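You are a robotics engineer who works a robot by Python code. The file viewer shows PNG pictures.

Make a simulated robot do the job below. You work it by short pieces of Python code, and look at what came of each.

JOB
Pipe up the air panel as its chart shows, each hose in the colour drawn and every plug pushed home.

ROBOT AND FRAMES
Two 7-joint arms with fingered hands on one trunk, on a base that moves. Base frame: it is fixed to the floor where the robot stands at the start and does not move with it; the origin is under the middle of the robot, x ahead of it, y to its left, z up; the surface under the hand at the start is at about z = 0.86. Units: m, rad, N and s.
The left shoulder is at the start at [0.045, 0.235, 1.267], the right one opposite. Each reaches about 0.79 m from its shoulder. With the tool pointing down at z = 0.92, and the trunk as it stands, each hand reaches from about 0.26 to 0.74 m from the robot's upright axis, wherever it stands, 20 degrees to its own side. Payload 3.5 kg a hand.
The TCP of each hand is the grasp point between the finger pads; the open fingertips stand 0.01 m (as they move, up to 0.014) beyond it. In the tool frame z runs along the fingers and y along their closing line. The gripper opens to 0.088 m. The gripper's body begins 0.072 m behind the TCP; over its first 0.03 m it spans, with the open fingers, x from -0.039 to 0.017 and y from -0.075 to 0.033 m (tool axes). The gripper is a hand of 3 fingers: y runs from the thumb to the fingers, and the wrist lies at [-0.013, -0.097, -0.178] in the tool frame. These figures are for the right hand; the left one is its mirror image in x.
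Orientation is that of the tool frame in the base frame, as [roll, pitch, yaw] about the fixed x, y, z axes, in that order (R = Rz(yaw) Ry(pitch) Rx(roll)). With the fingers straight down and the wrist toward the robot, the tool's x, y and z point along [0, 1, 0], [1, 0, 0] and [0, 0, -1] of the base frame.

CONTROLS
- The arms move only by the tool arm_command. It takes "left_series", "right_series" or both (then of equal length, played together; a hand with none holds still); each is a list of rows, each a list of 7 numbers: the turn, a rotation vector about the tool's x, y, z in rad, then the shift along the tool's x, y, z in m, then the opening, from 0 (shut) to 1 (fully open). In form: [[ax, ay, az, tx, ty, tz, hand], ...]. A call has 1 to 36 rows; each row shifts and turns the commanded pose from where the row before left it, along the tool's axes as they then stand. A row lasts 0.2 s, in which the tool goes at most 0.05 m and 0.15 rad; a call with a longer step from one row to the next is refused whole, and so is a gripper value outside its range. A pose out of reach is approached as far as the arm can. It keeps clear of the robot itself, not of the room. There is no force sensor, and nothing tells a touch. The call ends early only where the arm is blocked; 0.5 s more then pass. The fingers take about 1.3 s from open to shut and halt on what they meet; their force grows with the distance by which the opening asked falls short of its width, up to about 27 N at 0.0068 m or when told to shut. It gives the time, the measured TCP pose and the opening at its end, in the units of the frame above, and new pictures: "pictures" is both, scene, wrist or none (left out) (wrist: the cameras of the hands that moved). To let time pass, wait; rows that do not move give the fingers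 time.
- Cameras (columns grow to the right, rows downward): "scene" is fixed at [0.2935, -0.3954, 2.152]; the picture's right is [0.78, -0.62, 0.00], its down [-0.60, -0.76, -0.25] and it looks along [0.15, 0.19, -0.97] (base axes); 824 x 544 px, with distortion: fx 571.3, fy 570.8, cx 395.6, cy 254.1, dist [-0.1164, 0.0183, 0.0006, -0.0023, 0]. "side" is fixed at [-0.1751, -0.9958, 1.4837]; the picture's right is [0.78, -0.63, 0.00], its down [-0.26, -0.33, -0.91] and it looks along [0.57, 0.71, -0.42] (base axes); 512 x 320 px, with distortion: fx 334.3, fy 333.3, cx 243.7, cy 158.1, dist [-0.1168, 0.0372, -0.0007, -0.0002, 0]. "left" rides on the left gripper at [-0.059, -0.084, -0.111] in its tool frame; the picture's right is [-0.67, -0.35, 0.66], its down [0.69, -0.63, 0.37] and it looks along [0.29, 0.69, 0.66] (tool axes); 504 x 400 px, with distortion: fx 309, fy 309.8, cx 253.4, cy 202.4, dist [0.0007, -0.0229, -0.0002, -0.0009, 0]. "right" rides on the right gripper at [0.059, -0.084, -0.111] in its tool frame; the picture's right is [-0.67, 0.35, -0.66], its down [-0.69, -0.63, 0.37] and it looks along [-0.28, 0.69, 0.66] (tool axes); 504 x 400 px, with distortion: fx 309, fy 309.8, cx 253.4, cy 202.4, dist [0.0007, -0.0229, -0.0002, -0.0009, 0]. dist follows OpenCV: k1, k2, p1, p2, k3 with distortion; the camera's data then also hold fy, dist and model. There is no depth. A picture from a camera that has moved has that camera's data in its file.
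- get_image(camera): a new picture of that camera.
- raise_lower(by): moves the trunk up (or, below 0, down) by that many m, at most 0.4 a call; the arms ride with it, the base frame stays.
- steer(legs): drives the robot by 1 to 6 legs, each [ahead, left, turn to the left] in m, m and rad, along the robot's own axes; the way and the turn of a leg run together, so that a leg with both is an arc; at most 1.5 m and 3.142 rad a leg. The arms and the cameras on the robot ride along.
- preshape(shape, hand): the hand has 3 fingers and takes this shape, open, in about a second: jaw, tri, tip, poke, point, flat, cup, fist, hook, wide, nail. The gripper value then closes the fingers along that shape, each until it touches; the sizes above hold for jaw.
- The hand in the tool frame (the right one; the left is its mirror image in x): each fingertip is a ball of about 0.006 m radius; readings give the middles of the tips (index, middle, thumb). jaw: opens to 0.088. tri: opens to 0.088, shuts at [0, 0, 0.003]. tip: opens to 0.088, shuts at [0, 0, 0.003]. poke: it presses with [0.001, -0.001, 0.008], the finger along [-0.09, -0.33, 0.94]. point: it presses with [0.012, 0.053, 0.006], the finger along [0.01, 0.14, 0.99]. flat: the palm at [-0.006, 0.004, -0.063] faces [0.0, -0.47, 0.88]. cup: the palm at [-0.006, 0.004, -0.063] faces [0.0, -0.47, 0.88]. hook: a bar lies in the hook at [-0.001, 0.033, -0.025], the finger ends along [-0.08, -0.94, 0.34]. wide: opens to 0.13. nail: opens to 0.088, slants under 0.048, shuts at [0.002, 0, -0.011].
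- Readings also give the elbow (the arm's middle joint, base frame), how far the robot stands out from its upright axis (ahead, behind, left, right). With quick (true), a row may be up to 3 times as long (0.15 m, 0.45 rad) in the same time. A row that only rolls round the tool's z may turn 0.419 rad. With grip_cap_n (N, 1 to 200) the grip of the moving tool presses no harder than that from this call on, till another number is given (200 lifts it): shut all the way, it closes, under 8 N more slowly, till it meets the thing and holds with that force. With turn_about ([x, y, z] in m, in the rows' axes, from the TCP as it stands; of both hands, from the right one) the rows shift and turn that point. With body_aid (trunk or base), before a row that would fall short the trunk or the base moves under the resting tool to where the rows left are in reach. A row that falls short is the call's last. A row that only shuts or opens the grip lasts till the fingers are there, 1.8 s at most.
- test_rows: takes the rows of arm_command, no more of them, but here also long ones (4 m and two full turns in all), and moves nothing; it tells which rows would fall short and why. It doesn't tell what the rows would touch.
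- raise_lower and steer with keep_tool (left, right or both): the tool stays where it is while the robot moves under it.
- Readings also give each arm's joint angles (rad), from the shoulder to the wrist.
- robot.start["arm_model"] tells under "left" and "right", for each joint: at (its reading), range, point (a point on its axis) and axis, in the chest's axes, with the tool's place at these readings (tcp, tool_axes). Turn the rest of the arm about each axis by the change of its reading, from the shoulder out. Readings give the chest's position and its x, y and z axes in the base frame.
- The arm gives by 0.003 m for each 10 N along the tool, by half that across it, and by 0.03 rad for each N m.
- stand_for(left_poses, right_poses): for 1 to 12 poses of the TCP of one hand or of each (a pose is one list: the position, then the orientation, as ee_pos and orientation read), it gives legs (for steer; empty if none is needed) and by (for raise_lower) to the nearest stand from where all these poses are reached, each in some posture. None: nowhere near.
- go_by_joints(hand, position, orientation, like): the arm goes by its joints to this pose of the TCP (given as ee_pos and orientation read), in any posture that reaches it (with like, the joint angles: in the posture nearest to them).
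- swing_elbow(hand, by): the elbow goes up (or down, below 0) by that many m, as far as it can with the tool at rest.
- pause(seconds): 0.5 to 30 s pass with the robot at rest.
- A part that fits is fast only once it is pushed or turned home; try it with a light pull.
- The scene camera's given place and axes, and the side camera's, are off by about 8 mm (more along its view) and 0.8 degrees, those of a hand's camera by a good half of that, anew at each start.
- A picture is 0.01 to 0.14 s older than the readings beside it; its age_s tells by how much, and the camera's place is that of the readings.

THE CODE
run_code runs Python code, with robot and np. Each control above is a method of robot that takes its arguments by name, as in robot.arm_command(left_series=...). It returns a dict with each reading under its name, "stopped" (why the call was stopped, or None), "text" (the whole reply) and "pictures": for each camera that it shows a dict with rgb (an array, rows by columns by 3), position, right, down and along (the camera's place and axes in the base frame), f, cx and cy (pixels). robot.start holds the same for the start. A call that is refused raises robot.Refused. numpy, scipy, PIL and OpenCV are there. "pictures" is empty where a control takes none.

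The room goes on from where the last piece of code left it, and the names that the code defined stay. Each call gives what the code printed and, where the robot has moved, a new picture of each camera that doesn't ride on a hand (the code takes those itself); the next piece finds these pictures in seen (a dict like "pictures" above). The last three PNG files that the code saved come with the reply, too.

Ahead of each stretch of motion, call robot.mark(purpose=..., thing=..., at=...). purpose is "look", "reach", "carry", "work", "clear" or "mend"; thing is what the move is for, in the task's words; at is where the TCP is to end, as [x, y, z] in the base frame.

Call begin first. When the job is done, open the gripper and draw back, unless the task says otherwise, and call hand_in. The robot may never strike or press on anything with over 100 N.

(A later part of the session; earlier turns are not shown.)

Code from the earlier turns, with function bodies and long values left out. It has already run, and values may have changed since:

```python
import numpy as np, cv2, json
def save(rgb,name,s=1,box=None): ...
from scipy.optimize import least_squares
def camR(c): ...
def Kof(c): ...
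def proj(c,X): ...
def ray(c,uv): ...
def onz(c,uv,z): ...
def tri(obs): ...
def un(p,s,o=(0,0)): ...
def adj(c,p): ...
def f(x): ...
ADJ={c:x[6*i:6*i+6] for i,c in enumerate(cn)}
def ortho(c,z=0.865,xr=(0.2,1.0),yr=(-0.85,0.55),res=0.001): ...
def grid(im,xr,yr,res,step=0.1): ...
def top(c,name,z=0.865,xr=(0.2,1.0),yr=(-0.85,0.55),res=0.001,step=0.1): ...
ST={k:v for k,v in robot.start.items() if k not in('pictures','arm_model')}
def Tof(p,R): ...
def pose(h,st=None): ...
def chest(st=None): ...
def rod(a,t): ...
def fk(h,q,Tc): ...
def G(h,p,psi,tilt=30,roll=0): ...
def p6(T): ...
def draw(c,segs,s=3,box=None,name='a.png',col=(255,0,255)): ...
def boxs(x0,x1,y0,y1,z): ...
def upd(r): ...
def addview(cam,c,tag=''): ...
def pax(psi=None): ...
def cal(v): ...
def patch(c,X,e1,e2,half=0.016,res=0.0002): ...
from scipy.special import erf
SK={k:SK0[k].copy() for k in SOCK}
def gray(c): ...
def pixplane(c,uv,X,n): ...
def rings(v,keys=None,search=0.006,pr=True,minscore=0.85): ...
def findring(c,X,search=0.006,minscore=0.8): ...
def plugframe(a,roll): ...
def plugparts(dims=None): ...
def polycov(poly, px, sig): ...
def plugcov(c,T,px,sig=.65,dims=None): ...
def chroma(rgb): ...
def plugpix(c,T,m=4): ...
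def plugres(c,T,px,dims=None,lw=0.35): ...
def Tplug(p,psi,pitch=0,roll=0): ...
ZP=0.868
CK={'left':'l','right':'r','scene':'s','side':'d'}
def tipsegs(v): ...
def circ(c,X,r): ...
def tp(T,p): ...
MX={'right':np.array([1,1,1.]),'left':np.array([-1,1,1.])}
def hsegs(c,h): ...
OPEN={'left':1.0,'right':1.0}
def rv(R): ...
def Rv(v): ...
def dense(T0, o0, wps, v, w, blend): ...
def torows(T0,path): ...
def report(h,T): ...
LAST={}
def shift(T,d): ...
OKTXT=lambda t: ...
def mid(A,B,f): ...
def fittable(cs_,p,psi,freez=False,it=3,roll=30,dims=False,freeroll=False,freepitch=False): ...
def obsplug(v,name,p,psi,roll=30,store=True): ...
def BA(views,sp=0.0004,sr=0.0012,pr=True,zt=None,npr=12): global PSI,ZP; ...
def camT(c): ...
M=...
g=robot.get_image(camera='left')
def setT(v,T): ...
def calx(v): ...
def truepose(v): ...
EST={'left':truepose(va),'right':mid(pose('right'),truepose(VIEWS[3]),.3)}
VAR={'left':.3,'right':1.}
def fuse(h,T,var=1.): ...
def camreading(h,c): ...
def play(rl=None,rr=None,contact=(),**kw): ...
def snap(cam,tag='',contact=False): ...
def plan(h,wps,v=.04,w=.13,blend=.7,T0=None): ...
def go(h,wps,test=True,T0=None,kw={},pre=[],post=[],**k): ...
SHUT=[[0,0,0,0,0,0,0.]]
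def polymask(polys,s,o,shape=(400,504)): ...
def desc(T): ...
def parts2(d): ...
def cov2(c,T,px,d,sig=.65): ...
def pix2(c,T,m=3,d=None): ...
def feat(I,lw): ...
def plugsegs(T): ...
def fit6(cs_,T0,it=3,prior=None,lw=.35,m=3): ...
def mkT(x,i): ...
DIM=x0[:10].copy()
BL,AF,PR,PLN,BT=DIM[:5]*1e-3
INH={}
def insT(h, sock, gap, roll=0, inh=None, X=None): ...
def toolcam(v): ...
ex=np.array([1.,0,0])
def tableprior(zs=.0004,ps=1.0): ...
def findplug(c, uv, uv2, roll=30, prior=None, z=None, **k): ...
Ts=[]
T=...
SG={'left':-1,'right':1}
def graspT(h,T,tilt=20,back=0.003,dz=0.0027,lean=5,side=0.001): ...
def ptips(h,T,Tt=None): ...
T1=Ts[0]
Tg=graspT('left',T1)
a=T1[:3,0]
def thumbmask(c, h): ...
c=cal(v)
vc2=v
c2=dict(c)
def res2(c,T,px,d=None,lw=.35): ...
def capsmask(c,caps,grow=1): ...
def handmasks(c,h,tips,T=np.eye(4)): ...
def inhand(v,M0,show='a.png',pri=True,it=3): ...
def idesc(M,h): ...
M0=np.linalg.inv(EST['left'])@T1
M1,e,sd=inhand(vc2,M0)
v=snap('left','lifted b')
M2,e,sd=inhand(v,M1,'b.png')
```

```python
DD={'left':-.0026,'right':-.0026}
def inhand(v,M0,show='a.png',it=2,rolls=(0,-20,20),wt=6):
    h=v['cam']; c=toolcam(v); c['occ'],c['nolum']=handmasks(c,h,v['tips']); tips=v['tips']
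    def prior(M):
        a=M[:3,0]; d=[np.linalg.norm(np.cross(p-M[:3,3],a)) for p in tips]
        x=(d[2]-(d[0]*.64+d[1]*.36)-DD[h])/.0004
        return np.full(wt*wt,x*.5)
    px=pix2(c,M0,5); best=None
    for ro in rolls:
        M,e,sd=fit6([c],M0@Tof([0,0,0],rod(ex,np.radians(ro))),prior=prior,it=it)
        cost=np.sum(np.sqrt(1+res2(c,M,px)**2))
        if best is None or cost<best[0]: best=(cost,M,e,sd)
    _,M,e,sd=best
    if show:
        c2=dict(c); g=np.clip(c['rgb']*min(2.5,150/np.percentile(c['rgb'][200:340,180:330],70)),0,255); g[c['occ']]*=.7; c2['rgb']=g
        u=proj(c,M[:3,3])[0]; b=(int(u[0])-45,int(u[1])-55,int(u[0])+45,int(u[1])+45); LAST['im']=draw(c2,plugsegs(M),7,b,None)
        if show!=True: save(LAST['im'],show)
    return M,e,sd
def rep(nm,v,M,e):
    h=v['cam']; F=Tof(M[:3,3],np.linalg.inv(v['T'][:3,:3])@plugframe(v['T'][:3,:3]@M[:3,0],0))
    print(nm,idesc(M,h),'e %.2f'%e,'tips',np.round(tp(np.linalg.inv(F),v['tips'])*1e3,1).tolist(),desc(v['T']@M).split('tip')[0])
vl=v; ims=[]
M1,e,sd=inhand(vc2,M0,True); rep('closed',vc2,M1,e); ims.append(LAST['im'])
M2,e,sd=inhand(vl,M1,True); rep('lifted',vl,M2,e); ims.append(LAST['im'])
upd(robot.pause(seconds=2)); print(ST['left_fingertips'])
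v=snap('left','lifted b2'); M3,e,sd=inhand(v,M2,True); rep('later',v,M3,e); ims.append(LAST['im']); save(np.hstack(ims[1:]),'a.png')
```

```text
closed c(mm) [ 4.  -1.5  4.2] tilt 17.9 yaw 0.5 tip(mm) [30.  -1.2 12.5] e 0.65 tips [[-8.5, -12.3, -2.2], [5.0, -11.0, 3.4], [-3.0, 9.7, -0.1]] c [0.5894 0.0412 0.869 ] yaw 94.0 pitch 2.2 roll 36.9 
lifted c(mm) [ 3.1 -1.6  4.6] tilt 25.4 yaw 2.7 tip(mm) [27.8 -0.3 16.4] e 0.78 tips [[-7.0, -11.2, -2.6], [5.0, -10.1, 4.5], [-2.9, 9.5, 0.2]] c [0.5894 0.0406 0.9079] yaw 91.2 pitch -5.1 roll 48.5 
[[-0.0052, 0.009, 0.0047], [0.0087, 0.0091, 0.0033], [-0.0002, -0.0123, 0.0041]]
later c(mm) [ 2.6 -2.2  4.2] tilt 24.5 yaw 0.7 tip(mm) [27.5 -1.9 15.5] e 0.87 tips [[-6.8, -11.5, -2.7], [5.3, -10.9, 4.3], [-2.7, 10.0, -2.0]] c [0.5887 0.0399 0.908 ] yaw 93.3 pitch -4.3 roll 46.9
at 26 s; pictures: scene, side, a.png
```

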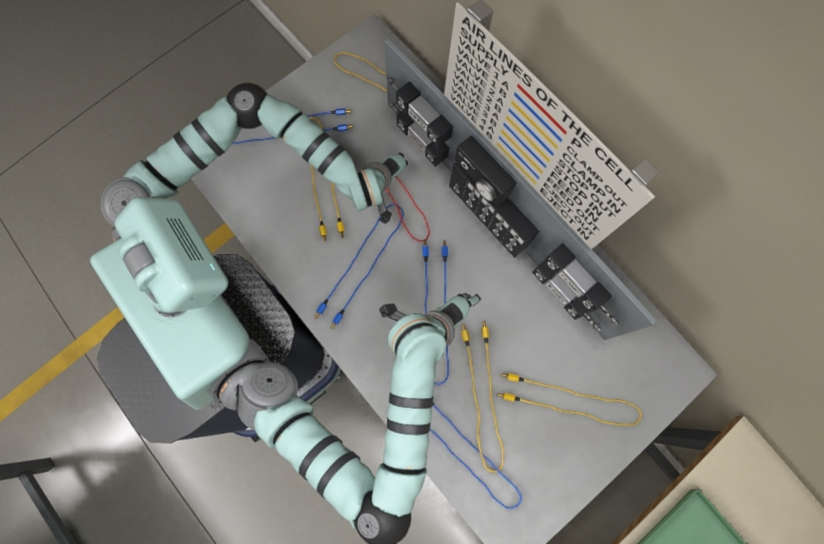

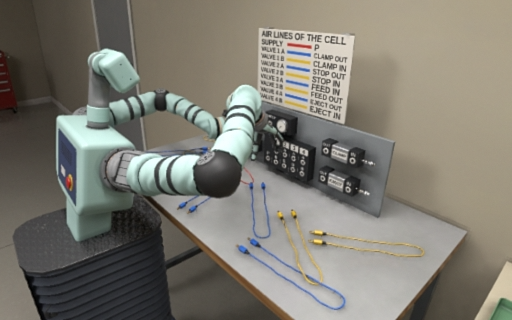

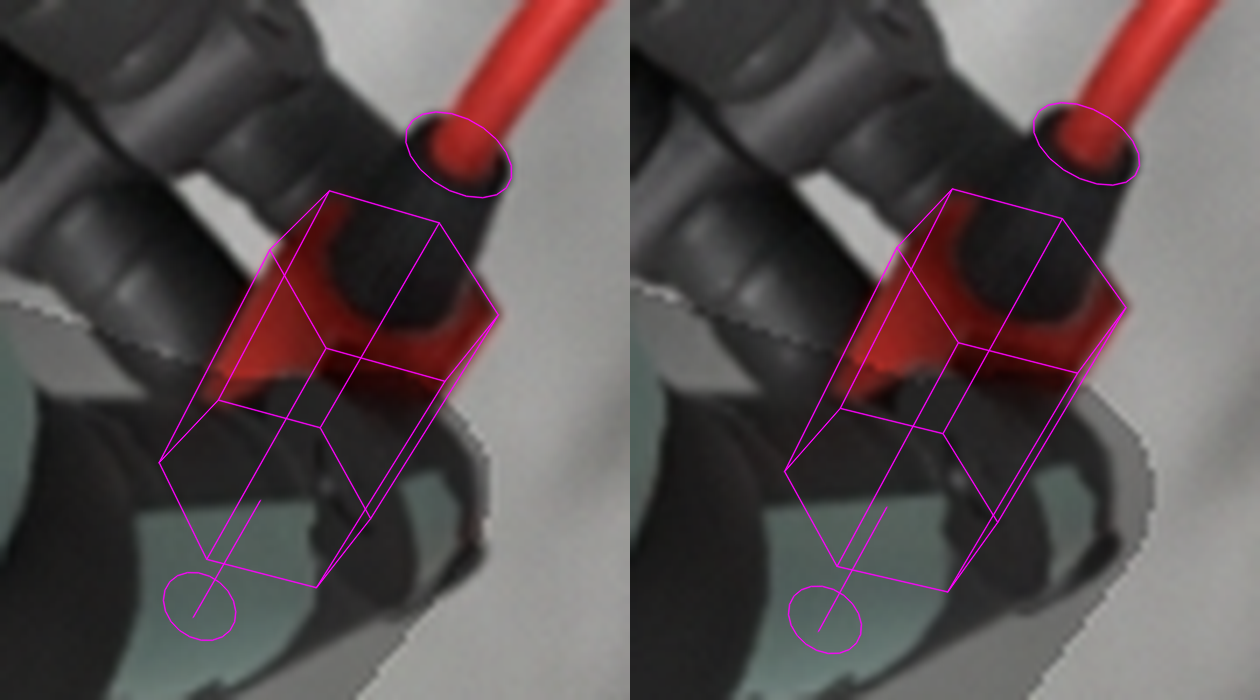

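```python
TIPS0=np.array([[5.2,9.7,4.6],[-9.0,9.4,3.3],[-.8,-11.6,3.1]])*1e-3
vl['tips']=TIPS0*MX['left']; M2,e,sd=inhand(vl,M2,True); rep('lifted',vl,M2,e); INH['left']=M2
def insT(h,sock,gap,lean=5,inh=None,X=None):
    M=INH[h] if inh is None else inh; n,u,w=pax(); a=M[:3,0]
    y=np.array([0,1.,0]); y=y-a*(a@y); y/=np.linalg.norm(y); yb=rod(n,np.radians(lean*SG[h]))@(u if h=='left' else -u)
    R=np.c_[n,yb,np.cross(n,yb)]@np.c_[a,y,np.cross(a,y)].T
    tip=tp(M,[BL/2+PLN,0,0]); return Tof((SK[sock] if X is None else X)-gap*n-R@tip,R)
Ti=insT('left','P',.008)
B=mid(EST['left'],Ti,.85); B[:3,3]=Ti[:3,3]+[-.022,.015,.004]
r=go('left',[(B,0),(Ti,0,.4)],v=.025,w=.11)
print(ST['left_fingertips'])
v=snap('left','pre P'); w=snap('right','obs P'); rings(v); rings(w,pr=False); v['tips']=TIPS0*MX['left']
M3,e,sd=inhand(v,M2,'a.png'); rep('at P',v,M3,e)
Tq=EST['left']@M3
draw(cal(v),plugsegs(Tq),2,None,'l.png'); draw(cal(w),plugsegs(Tq),9,(20,0,130,70),'r.png')
```

```text
lifted c(mm) [ 3.3 -1.5  4.8] tilt 25.2 yaw 2.5 tip(mm) [28.  -0.3 16.4] e 0.77 tips [[-7.2, -11.8, -2.4], [5.1, -10.3, 4.7], [-3.4, 10.0, -0.4]] c [0.5894 0.0408 0.9078] yaw 91.4 pitch -4.8 roll 48.2 
left at [ 0.6376 -0.1054  0.9263] err mm [ 0.81 -0.36  0.03] mrad [-3.5  2.3 -0. ] open 0.0054 
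  q [1.703, 0.456, -1.278, 1.168, 1.724, -0.82, -0.34] elbow [0.3958, 0.2372, 1.0923] chest [0.0356, -0.0015, 1.0948]
[[-0.0052, 0.0086, 0.0037], [0.0091, 0.0083, 0.003], [0.0018, -0.0115, 0.0034]]
left 3B d(mm) [-0.03  1.16  0.12] sc 0.97 rms 0.048 ro 9.69 ri 5.51 sig 0.68
left 4A d(mm) [-0.04  1.29 -0.03] sc 0.97 rms 0.060 ro 9.65 ri 5.49 sig 0.69
left 4B d(mm) [-0.04  1.38  0.17] sc 0.97 rms 0.045 ro 9.71 ri 5.48 sig 0.68
left CO d(mm) [-0.06  2.1  -0.25] sc 0.95 rms 0.076 ro 9.71 ri 5.35 sig 0.63
left CI d(mm) [-0.08  2.99 -0.23] sc 0.88 rms 0.093 ro 9.56 ri 5.35 sig 0.59
left EO d(mm) [-0.06  2.1   0.18] sc 0.93 rms 0.075 ro 9.67 ri 5.30 sig 0.62
at P c(mm) [ 2.  -1.6  5.6] tilt 35.1 yaw 4.2 tip(mm) [24.3  0.4 21.3] e 0.91 tips [[-5.6, -12.0, -2.1], [5.2, -9.9, 7.0], [-3.1, 9.9, 0.4]] c [ 0.6415 -0.1037  0.9221] yaw -1.0 pitch -9.8 roll 57.5
at 30 s; pictures: scene, side, a.png, l.png, r.png
```

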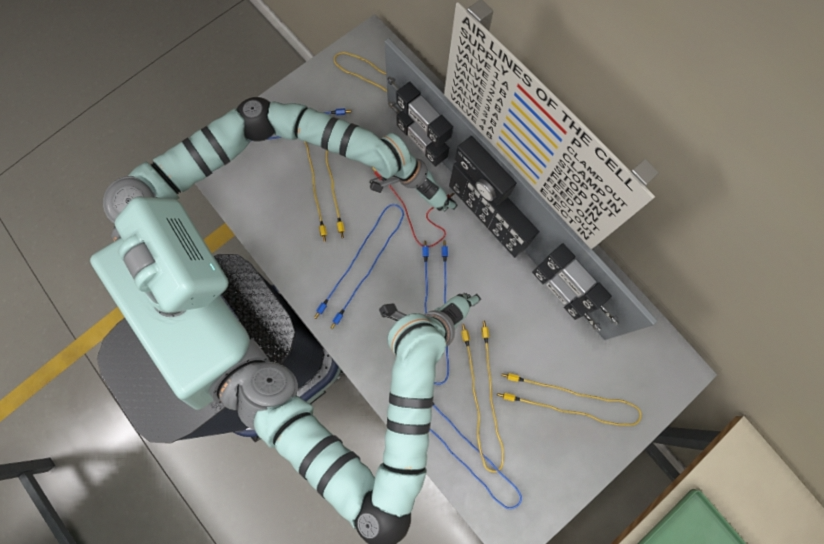

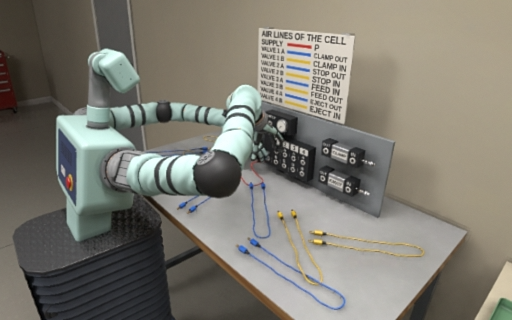

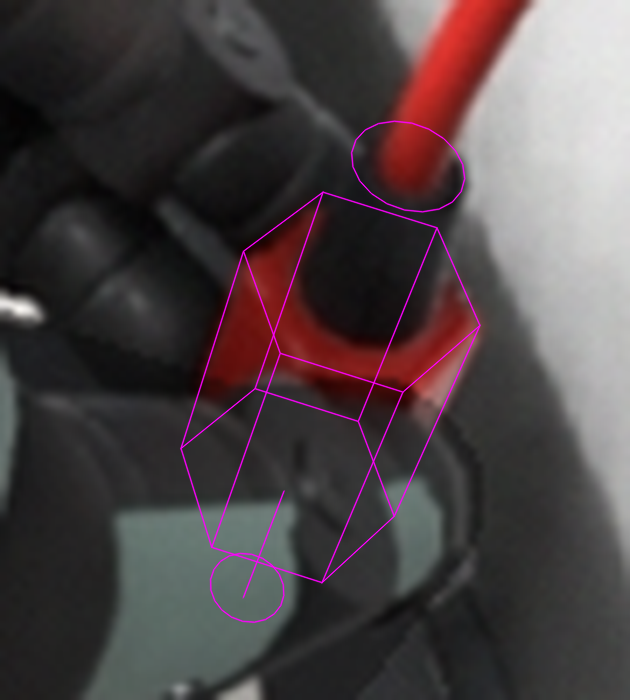

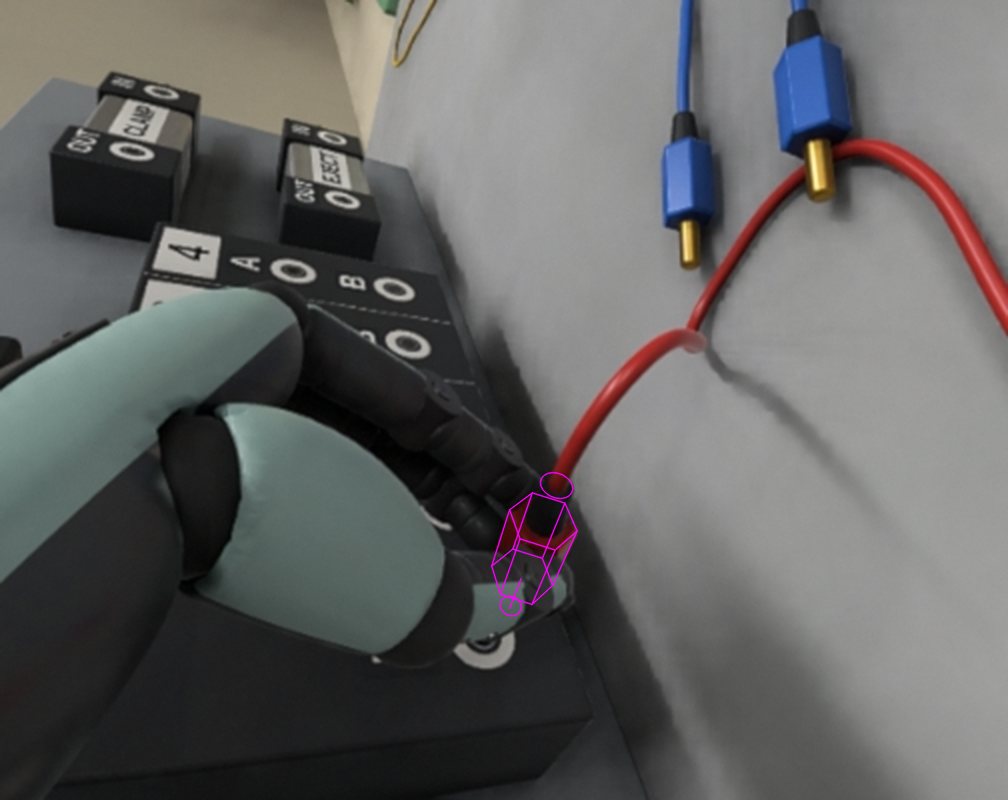

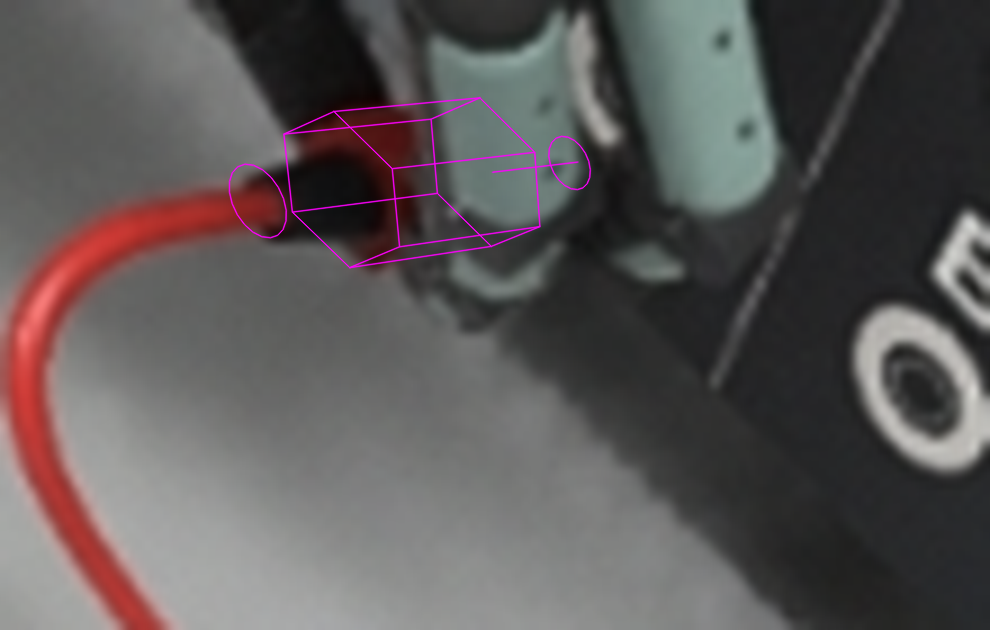

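```python
def partring(c,X,occ,it=2):
    n,u,w=pax(); H,W=c['rgb'].shape[:2]; X1=X.copy()
    for _ in range(it):
        q=proj(c,X1+0.016*np.array([u,-u,w,-w,u+w,u-w,-u+w,-u-w])); x0,y0=np.maximum(q.min(0).astype(int),0); x1,y1=np.minimum(q.max(0).astype(int)+2,[W,H])
        uu,vv=np.meshgrid(np.arange(x0,x1),np.arange(y0,y1)); px=np.c_[uu.ravel(),vv.ravel()]; px=px[~occ[px[:,1],px[:,0]]]
        if len(px)<30: return None
        Q=pixplane(c,px,X1,n)-X1; ab=np.c_[Q@u,Q@w]; k=np.hypot(*ab.T)<0.0135; ab=ab[k]; I=gray(c)[px[k,1],px[k,0]]
        frac=((np.hypot(*ab.T)<.0097).sum())/max(1,np.pi*.0097**2*abs(np.linalg.det((proj(c,X1+1e-3*np.array([u,w]))-proj(c,X1)).T/1e-3)))
        if frac<.12: return None
        J=(proj(c,X1+1e-3*np.array([u,w]))-proj(c,X1)).T/1e-3; Ji=np.linalg.inv(J); amp=np.percentile(I,95)-np.percentile(I,10)
        def f(p):
            d=ab-(p-1)*1e-3; r=np.hypot(*d.T)+1e-9; s=np.linalg.norm((d/r[:,None])@Ji,axis=1)*.62*1.414
            co=.5*(1+erf((9.6e-3-r)/s)); ci=.5*(1+erf((5.66e-3-r)/s))
            A=np.c_[1-co,co-ci,ci]; a=np.linalg.solve(A.T@A+1e-3*np.eye(3),A.T@I); return (A@a-I)/amp
        s=least_squares(f,[1.,1.],diff_step=.02,loss='soft_l1',f_scale=.1); X1=X1+u*(s.x[0]-1)*1e-3+w*(s.x[1]-1)*1e-3
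    return dict(uv=proj(c,X1)[0],X=X1,rms=s.fun.std(),frac=frac)
def loc(v,sp=.0007,sr=.002,pr=True):
    R_=v.get('rings',{}); c0=ADJ[CK[v['cam']]]
    if not R_: v['dv']=np.zeros(6); return truepose(v)
    X=np.array([SK[k] for k in R_]); U=np.array(list(R_.values())); wt=np.array([v.get('rw',{}).get(k,.15) for k in R_])[:,None]
    s=least_squares(lambda d:np.r_[((proj(adj(v,c0+d),X)-U)/wt).ravel(),d[:3]/sp,d[3:]/sr],np.zeros(6),x_scale=1e-3,loss='soft_l1',f_scale=2)
    v['dv']=s.x; T=truepose(v)
    if pr: print('loc',v['cam'],list(R_),'tcp shift mm',np.round((T[:3,3]-v['T'][:3,3])*1e3,2),'rot',np.round(rv(T[:3,:3]@v['T'][:3,:3].T)*1e3,1),'max px %.2f'%np.abs(s.fun[:-6].reshape(-1,2)*wt).max())
    return T
vP2,wP2=v,w
occ,_=handmasks(toolcam(v),'left',v['tips'])
pr_=partring(cal(v),SK['P'],occ); print(pr_,(pr_['X']-SK['P'])*1e3)
TL=loc(v); print((partring(calx(v),SK['P'],occ)['X']-SK['P'])*1e3); TR=loc(w)
cL=calx(v); cL['occ'],cL['nolum']=handmasks(toolcam(v),'left',v['tips'])
cR=calx(w); cR['occ']=polymask([[(405,0),(420,100),(420,200),(395,260),(420,330),(990,330),(990,0)]],9,(20,0)); cR['nolum']=polymask([[(200,0),(290,140),(420,140),(420,0)]],9,(20,0))
for wt in(1,2):
    cR['wt']=wt; T,e,sd=fit6([cL,cR],TL@M3,it=3); M=np.linalg.inv(TL)@T; rep('two views',v,M,e); print(sd,desc(T))
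Tf,e,sd=fit6([cL],TL@M3,it=3); rep('free',v,np.linalg.inv(TL)@Tf,e)
M4=M
g=dict(cL); g['rgb']=np.clip(cL['rgb']*1.8,0,255); draw(g,plugsegs(T),8,(220,225,310,345),'a.png'); g=dict(cR); g['rgb']=np.clip(cR['rgb']*1.6,0,255); draw(g,plugsegs(T),12,(30,0,110,50),'r.png')
print(SK['P'])
```

```text
Traceback (most recent call last):
  File "code36", line 28, in <module>
    pr_=partring(cal(v),SK['P'],occ); print(pr_,(pr_['X']-SK['P'])*1e3)
                                                 ~~~^^^^^
TypeError: 'NoneType' object is not subscriptable
at 30 s; pictures: none, as the robot has not moved
```

```python
THB={'left':[(0,560),(180,590),(200,600),(380,660),(408,673),(440,665),(468,647),(500,641),(522,631),(562,615),(578,600),(575,575),(555,556),(520,548),(490,550),(440,548),(400,470),(300,400),(0,400)]}
occ=polymask([THB['left']],2,(0,0))
TL=loc(v); pr_=partring(calx(v),SK['P'],occ); print(pr_,(pr_['X']-SK['P'])*1e3)
v['rings']['P']=pr_['uv']; v['rw']={'P':.4}; TL=loc(v); TR=loc(w)
cL=calx(v); cL['occ'],cL['nolum']=handmasks(toolcam(v),'left',v['tips'])
cR=calx(w); cR['occ']=polymask([[(405,0),(420,100),(420,200),(395,260),(420,330),(990,330),(990,0)]],9,(20,0)); cR['nolum']=polymask([[(200,0),(290,140),(420,140),(420,0)]],9,(20,0))
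for wt in(1,2):
    cR['wt']=wt; T,e,sd=fit6([cL,cR],TL@M3,it=3); M=np.linalg.inv(TL)@T; rep('two views',v,M,e); print(sd,desc(T))
Tf,e,sd=fit6([cL],TL@M3,it=3); rep('free',v,np.linalg.inv(TL)@Tf,e)
M4=M
g=dict(cL); g['rgb']=np.clip(cL['rgb']*1.8,0,255); draw(g,plugsegs(T),8,(220,225,310,345),'a.png'); g=dict(cR); g['rgb']=np.clip(cR['rgb']*1.6,0,255); draw(g,plugsegs(T),12,(30,0,110,50),'r.png')
print(SK['P'])
```

```text
loc left ['3B', '4A', '4B', 'CO', 'CI', 'EO'] tcp shift mm [-0.27 -0.41  0.17] rot [ 0.5 -0.  -1.3] max px 0.05
{'uv': array([240.1954, 316.8909]), 'X': array([ 0.677 , -0.1024,  0.9231]), 'rms': np.float64(0.05634393427775299), 'frac': np.float64(0.32605314802919416)} [-0.0008  0.028  -0.0721]
loc left ['3B', '4A', '4B', 'CO', 'CI', 'EO', 'P'] tcp shift mm [-0.24 -0.43  0.18] rot [ 0.6 -0.  -1.3] max px 0.09
loc right ['1A', '1B', '2A', '2B', '3A', '3B', '4A', '4B', 'CO'] tcp shift mm [-0.05 -0.19 -0.4 ] rot [-0.4  0.6 -0.2] max px 0.04
two views c(mm) [ 2.6 -1.   6.4] tilt 34.4 yaw 3.7 tip(mm) [25.1  0.8 21.8] e 0.92 tips [[-6.8, -11.4, -1.7], [4.2, -9.5, 7.2], [-4.0, 10.5, 0.7]] c [ 0.6424 -0.1042  0.9216] yaw -0.4 pitch -9.1 roll 56.1 
[0.08 0.12 0.07 1.   0.2  0.31] c [ 0.6422 -0.1047  0.9218] yaw -0.5 pitch -9.1 roll 56.2 tip [ 0.6692 -0.1049  0.9175]
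two views c(mm) [ 2.6 -1.1  6.3] tilt 34.2 yaw 3.4 tip(mm) [25.2  0.5 21.6] e 1.22 tips [[-6.8, -11.5, -1.8], [4.2, -9.6, 7.1], [-3.9, 10.4, 0.6]] c [ 0.6424 -0.1041  0.9217] yaw -0.1 pitch -8.9 roll 54.2 
[0.06 0.09 0.06 0.87 0.18 0.22] c [ 0.6421 -0.1045  0.9219] yaw -0.2 pitch -8.9 roll 54.2 tip [ 0.6691 -0.1046  0.9177]
free c(mm) [ 3.1 -0.1  7.5] tilt 34.5 yaw 3.9 tip(mm) [25.5  1.8 23. ] e 0.91 tips [[-7.8, -10.5, -1.2], [3.1, -8.5, 7.8], [-5.1, 11.4, 1.2]] c [ 0.6434 -0.1051  0.9209] yaw -0.7 pitch -9.2 roll 57.5 
[ 0.677  -0.1025  0.9232]
at 30 s; pictures: a.png, r.png
```

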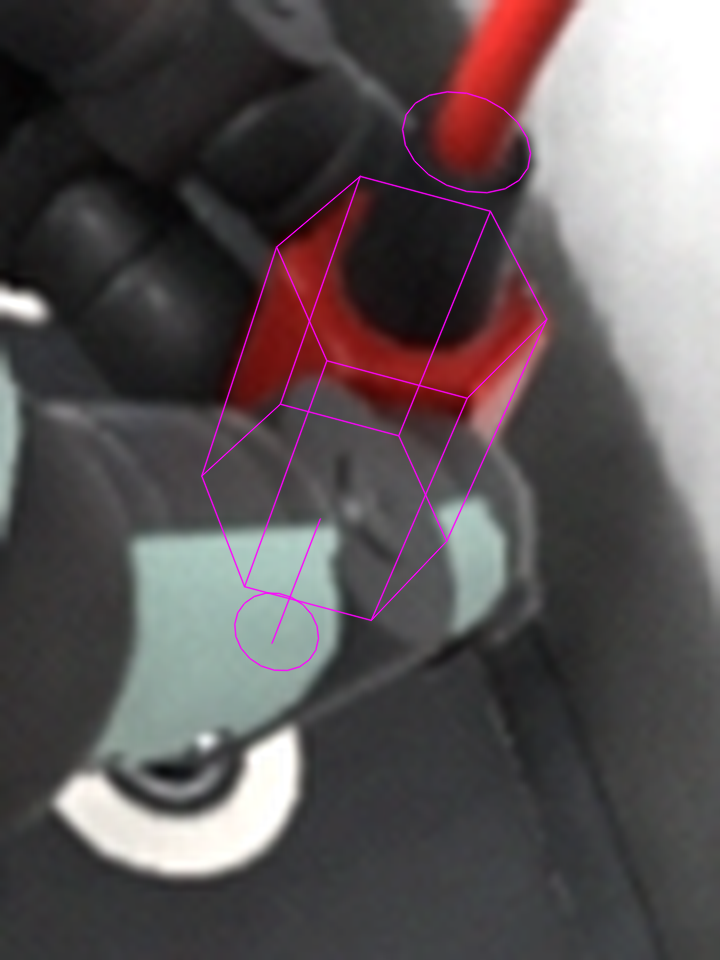

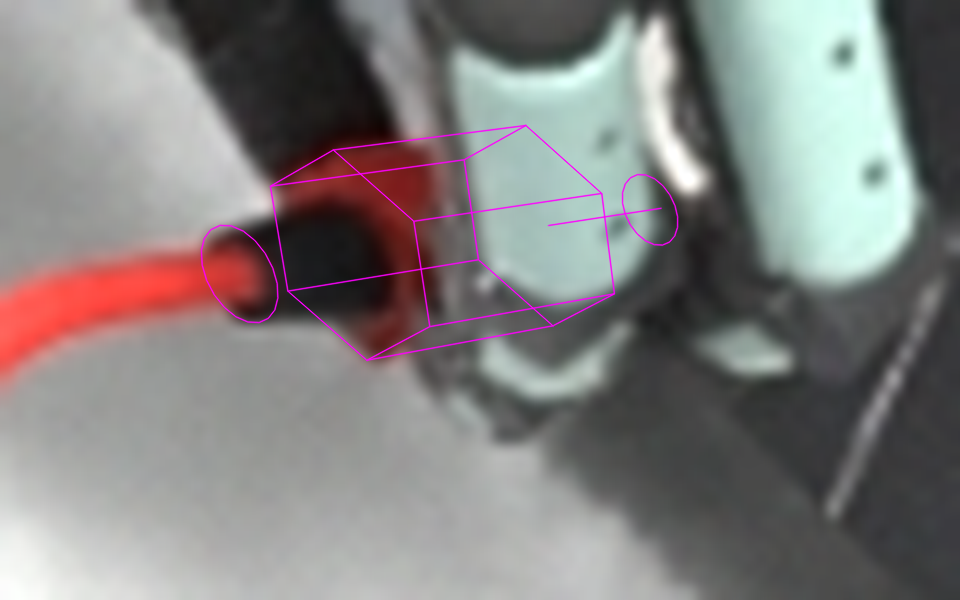

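```python
DD={'left':-.0014,'right':-.0014}
INH['left']=M4; EST['left']=TL; VAR['left']=.1
Ti=insT('left','P',.002)
r=go('left',[(Ti,0)],v=.004,w=.05,blend=.5)
def aimcheck(h,sock,v,M):
    T=truepose(v)@M; n,u,w=pax(); d=tp(T,[BL/2+PLN,0,0])-SK[sock]; a=T[:3,0]
    print('%s: tip depth %.1f right %.1f up %.1f mm | axis right %.1f up %.1f deg'%(sock,d@n*1e3,d@u*1e3,d@w*1e3,np.degrees(a@u),np.degrees(a@w))); return d@n,d@u,d@w
def look(h,sock,M0,tag='',show='a.png',contact=False,part=True,rolls=(0,-15,15)):
    v=snap(h,tag or sock,contact); v['tipsread']=v['tips']; v['tips']=TIPS0*MX[h]; rings(v,pr=False)
    if not contact: T=loc(v)
    else: T=loc(v,sp=.002,sr=.006)
    M,e,sd=inhand(v,M0,show,rolls=rolls); rep('in hand',v,M,e); aimcheck(h,sock,v,M); return v,T,M
v,TL,M5=look('left','P',M4)
w=snap('right','obs P'); rings(w,pr=False); loc(w); g=calx(w); g['rgb']=np.clip(g['rgb']*1.6,0,255); draw(g,plugsegs(TL@M5),12,(40,0,120,50),'r.png')
```

```text
left at [ 0.6426 -0.1049  0.9263] err mm [ 0.53 -0.34 -0.76] mrad [-0.5 -1.5 -3.6] open 0.0054 
  q [1.721, 0.489, -1.37, 1.283, 1.407, -0.696, -0.136] elbow [0.3952, 0.2475, 1.1] chest [0.0357, -0.001, 1.0964]
loc left ['3B', '4A', '4B', 'CO', 'CI', 'EO', 'EI'] tcp shift mm [-0.37  0.1  -0.02] rot [ 1.3 -1.3 -1.9] max px 0.10
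in hand c(mm) [ 2.2 -1.   5.9] tilt 34.9 yaw 5.7 tip(mm) [24.5  1.7 21.4] e 0.87 tips [[-5.7, -11.5, -2.1], [5.2, -9.4, 6.9], [-3.8, 10.4, 0.6]] c [ 0.6472 -0.1036  0.9231] yaw -0.9 pitch -0.5 roll 56.4 
P: tip depth -2.9 right 1.4 up -0.3 mm | axis right 2.6 up -0.4 deg
loc right ['1A', '1B', '2A', '2B', '3A', '3B', '4A', '4B', 'CO'] tcp shift mm [-0.1  -0.18 -0.41] rot [-0.4  0.6 -0.1] max px 0.05
at 32 s; pictures: scene, side, a.png, r.png
```

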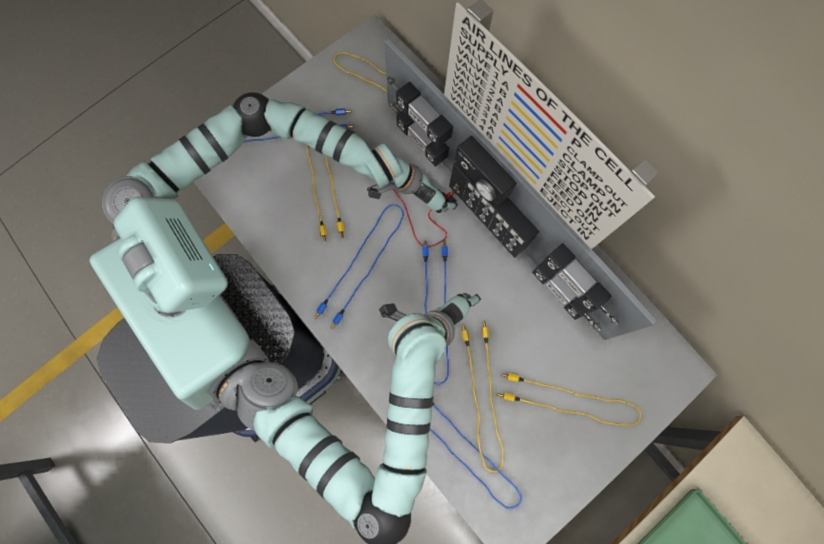

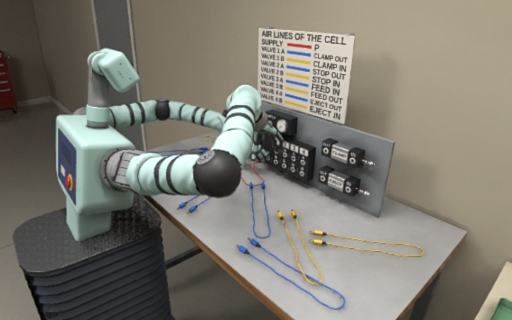

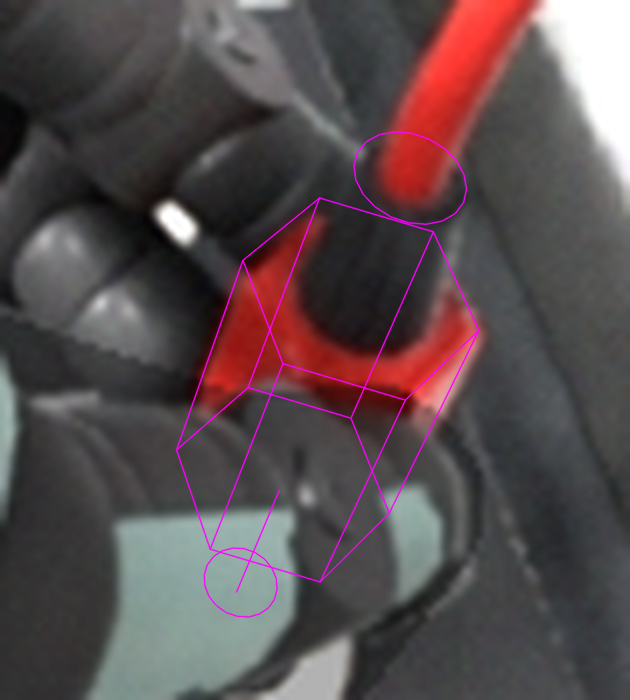

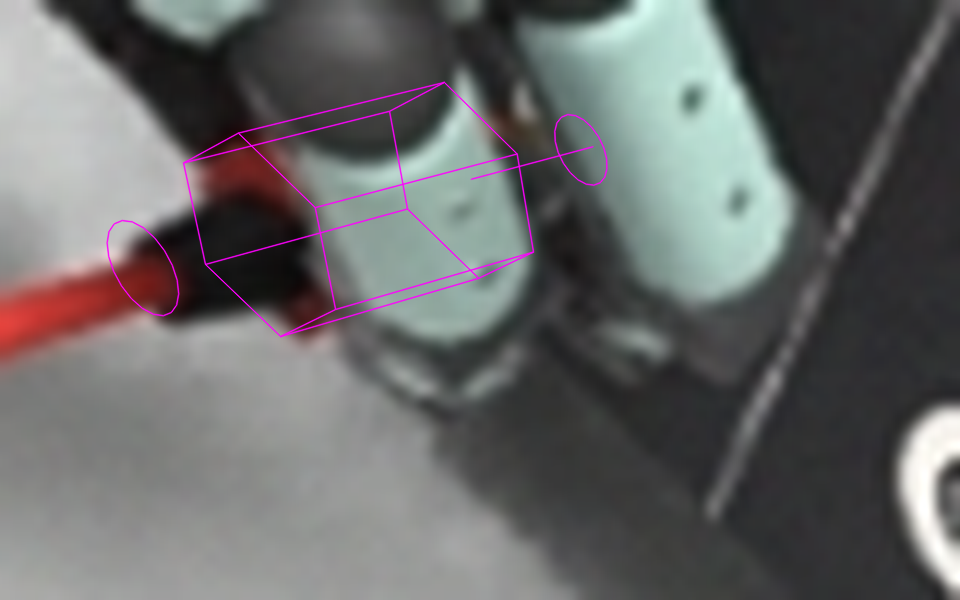

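```python
INH['left']=mid(M4,M5,.25); EST['left']=TL; VAR['left']=.1
robot.mark(purpose='work',thing='red plug into port P',at=list(insT('left','P',-.015)[:3,3]))
rows,_=plan('left',[(insT('left','P',.001),0),(insT('left','P',-.006),0)],v=.003,w=.03,blend=.3)
r=play(rl=rows,contact=('left',)); print(len(rows),ST['left_opening'],ST['left_fingertips'])
v,TL,M6=look('left','P',INH['left'],contact=True)
def lag(h,T): d=T[:3,3]-EST[h][:3,3]; n,u,w=pax(); print('hand vs command: depth %.1f right %.1f up %.1f mm'%(d@n*1e3,d@u*1e3,d@w*1e3),np.round(rv(T[:3,:3]@EST[h][:3,:3].T)*1e3,1))
lag('left',TL)
w=snap('right','obs P'); rings(w,pr=False); loc(w); g=calx(w); g['rgb']=np.clip(g['rgb']*1.6,0,255); draw(g,plugsegs(TL@M6),12,(40,0,120,50),'r.png')
```

```text
4 0.0059 [[-0.0036, 0.0087, 0.0039], [0.0091, 0.0083, 0.003], [0.0018, -0.0115, 0.0034]]
loc left ['3B', '4A', '4B', 'CO', 'CI', 'EO', 'EI'] tcp shift mm [-1.02  0.47  0.79] rot [ 0.7 -0.3 -0.9] max px 0.08
in hand c(mm) [ 1.6 -1.1  5.8] tilt 36.8 yaw 5.6 tip(mm) [23.4  1.6 22.1] e 0.88 tips [[-5.1, -11.6, -2.1], [5.4, -9.4, 7.3], [-3.3, 10.3, 0.7]] c [ 0.6547 -0.1035  0.9232] yaw -0.2 pitch -2.5 roll 56.3 
P: tip depth 4.0 right 0.8 up -0.4 mm | axis right 1.8 up -2.5 deg
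hand vs command: depth -1.1 right -0.2 up 1.0 mm [2.2 2.6 0.6]
loc right ['1A', '1B', '2A', '2B', '3A', '3B', '4A', '4B', 'CO'] tcp shift mm [-0.49 -0.32 -0.24] rot [-0.5  0.8 -0.3] max px 0.04
at 33 s; pictures: scene, side, a.png, r.png
```

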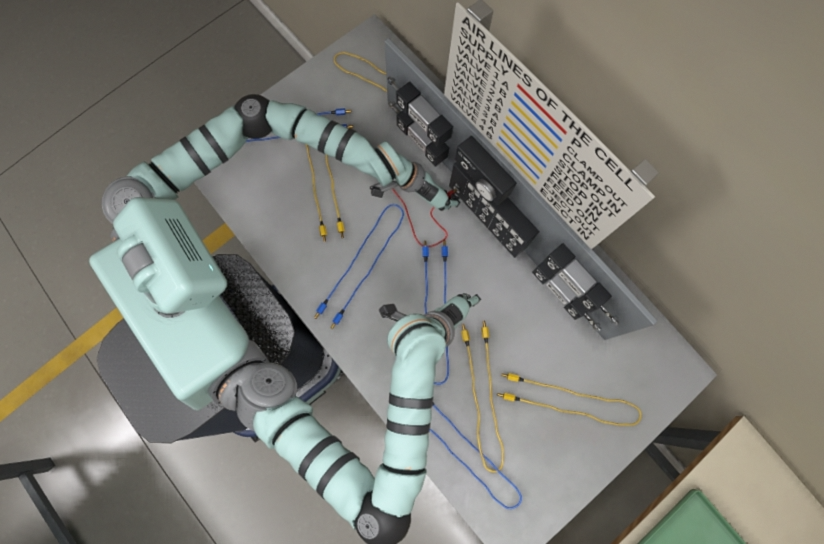

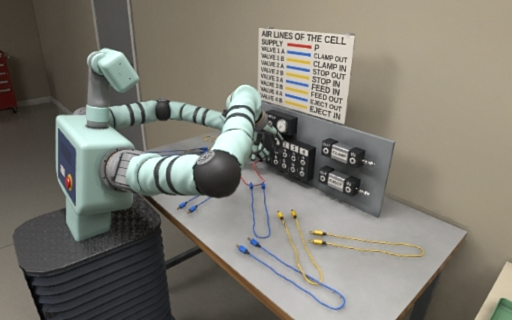

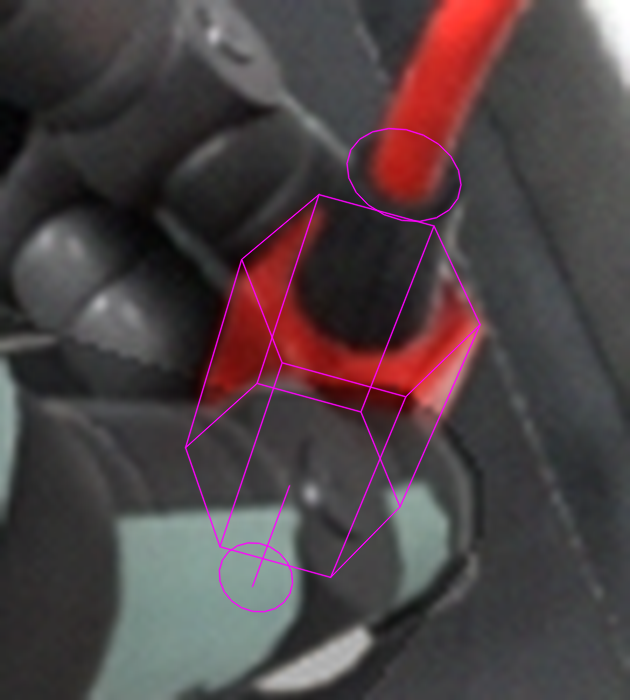

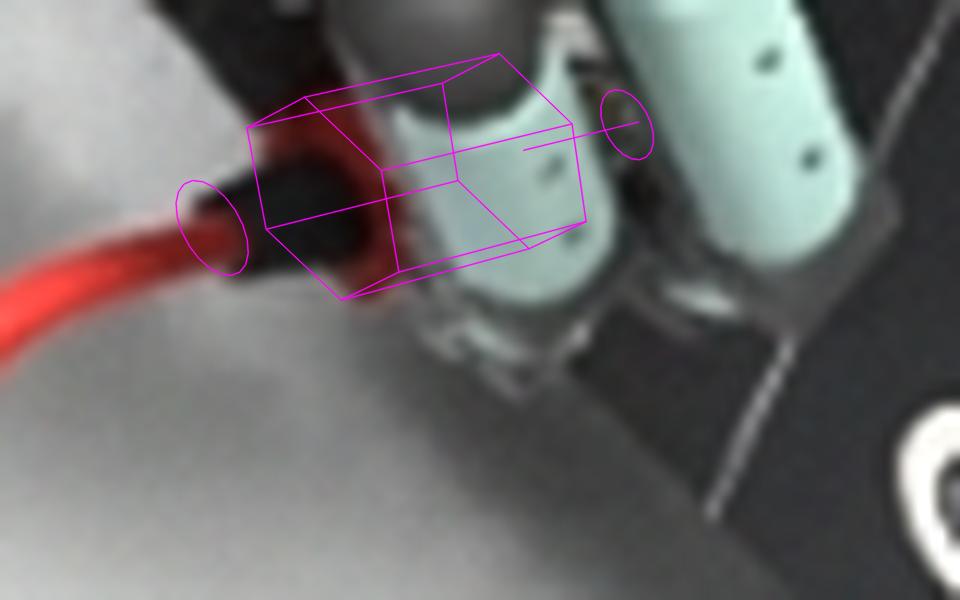

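```python
n_,u_,w_=pax()
rows,_=plan('left',[(shift(EST['left'],n_*.010-w_*.0005),0)],v=.003,w=.03,blend=.3)
r=play(rl=rows,contact=('left',)); print(len(rows),ST['left_opening'],ST['left_fingertips'])
v,TL,M7=look('left','P',M6,contact=True); lag('left',TL)
w=snap('right','obs P'); rings(w,pr=False); loc(w); g=calx(w); g['rgb']=np.clip(g['rgb']*1.6,0,255); draw(g,plugsegs(TL@M7),12,(40,0,120,50),'r.png')
```

```text
4 0.0059 [[-0.0036, 0.0087, 0.0039], [0.0091, 0.0083, 0.003], [0.0001, -0.0121, 0.0031]]
loc left ['2B', '3B', '4A', '4B', 'CO', 'CI', 'EO', 'EI'] tcp shift mm [ 0.48 -0.08 -0.21] rot [ 1.8  1.8 -0.1] max px 0.05
in hand c(mm) [ 0.3 -1.3  5.3] tilt 34.7 yaw 2.9 tip(mm) [22.8  0.1 20.9] e 1.05 tips [[-4.4, -11.4, -1.6], [6.5, -9.8, 7.5], [-1.4, 10.4, 1.2]] c [ 0.6588 -0.1038  0.9238] yaw 2.5 pitch -0.6 roll 51.1 
P: tip depth 9.6 right 0.4 up 0.1 mm | axis right -0.9 up -0.7 deg
hand vs command: depth -4.1 right 0.9 up 1.4 mm [ 1.4  3.9 -1.8]
loc right ['1A', '1B', '2A', '2B', '3A', '3B', '4A', '4B', 'CO'] tcp shift mm [-0.84 -0.35  0.13] rot [-0.2  0.4 -0.3] max px 0.06
at 34 s; pictures: scene, side, a.png, r.png
```

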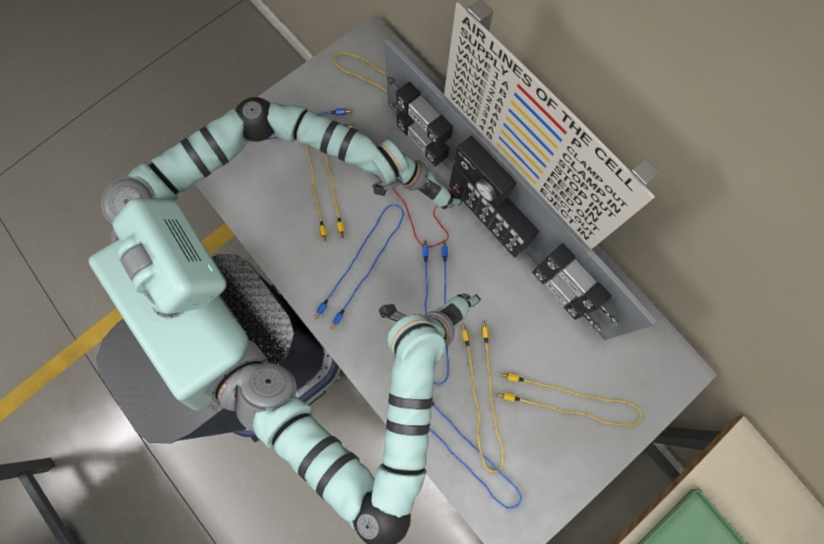

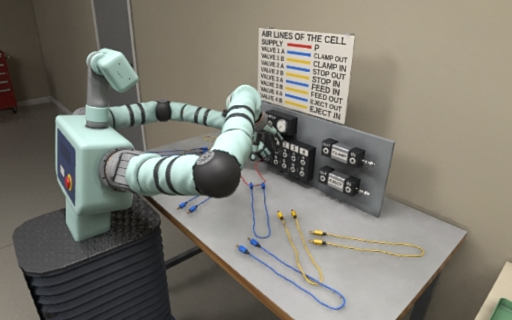

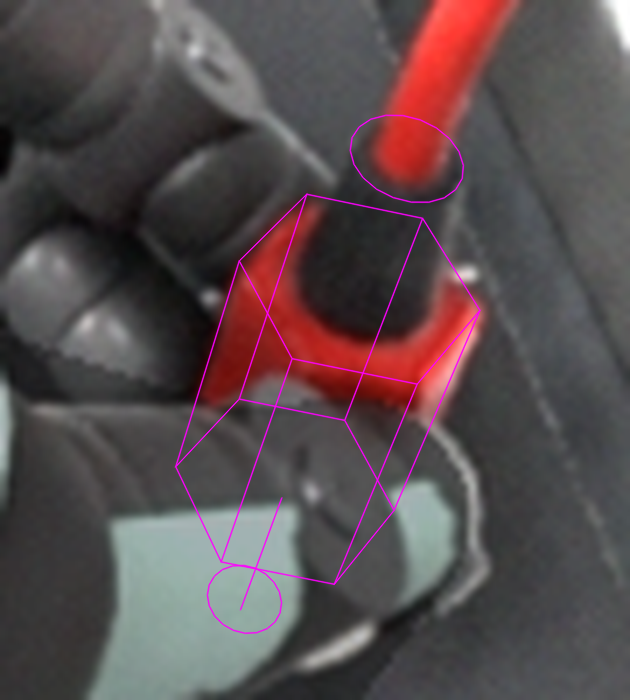

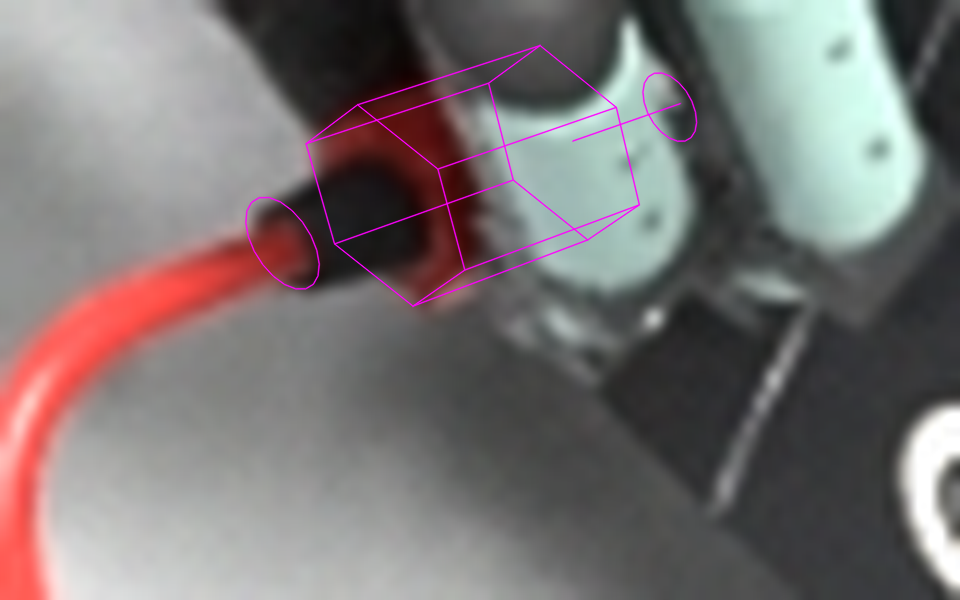

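```python
rows,_=plan('left',[(shift(EST['left'],n_*.004-w_*.0007),0)],v=.0015,w=.03,blend=.3)
r=play(rl=[[0]*7]+rows,contact=('left',),grip_cap_n=27); print(len(rows),ST['left_opening'],ST['left_fingertips'])
v,TL,M8=look('left','P',M7,contact=True); lag('left',TL)
w=snap('right','obs P'); rings(w,pr=False); loc(w); g=calx(w); g['rgb']=np.clip(g['rgb']*1.6,0,255); draw(g,plugsegs(TL@M8),12,(40,0,120,50),'r.png')
s_=snap('scene'); save(np.clip(s_['rgb']*1.6,0,255),'b.png',14,(425,175,480,225))
```

```text
4 0.0045 [[-0.0063, 0.0089, 0.0037], [0.0084, 0.0088, 0.0035], [-0.0002, -0.0111, 0.0018]]
loc left ['2B', '3A', '3B', '4A', '4B', 'CO', 'CI', 'EO', 'EI'] tcp shift mm [-0.07  0.31 -0.1 ] rot [ 1.8  1.1 -1.1] max px 0.07
in hand c(mm) [-0.7 -1.3  4.6] tilt 34.4 yaw 3.1 tip(mm) [21.8  0.2 20.1] e 1.30 tips [[-3.1, -11.4, -1.5], [7.8, -9.7, 7.5], [-0.2, 10.5, 1.2]] c [ 0.6637 -0.103   0.9237] yaw 2.5 pitch -0.3 roll 57.0 
P: tip depth 14.0 right -0.6 up 0.2 mm | axis right -0.9 up -0.4 deg
hand vs command: depth -2.5 right -0.3 up 2.1 mm [1.5 3.8 0.6]
loc right ['1A', '1B', '2A', '2B', '3A', '3B', '4A', '4B', 'CO'] tcp shift mm [-0.7  -0.26  0.24] rot [ 0.1  0.1 -0. ] max px 0.05
at 36 s; pictures: scene, side, a.png, r.png, b.png
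```

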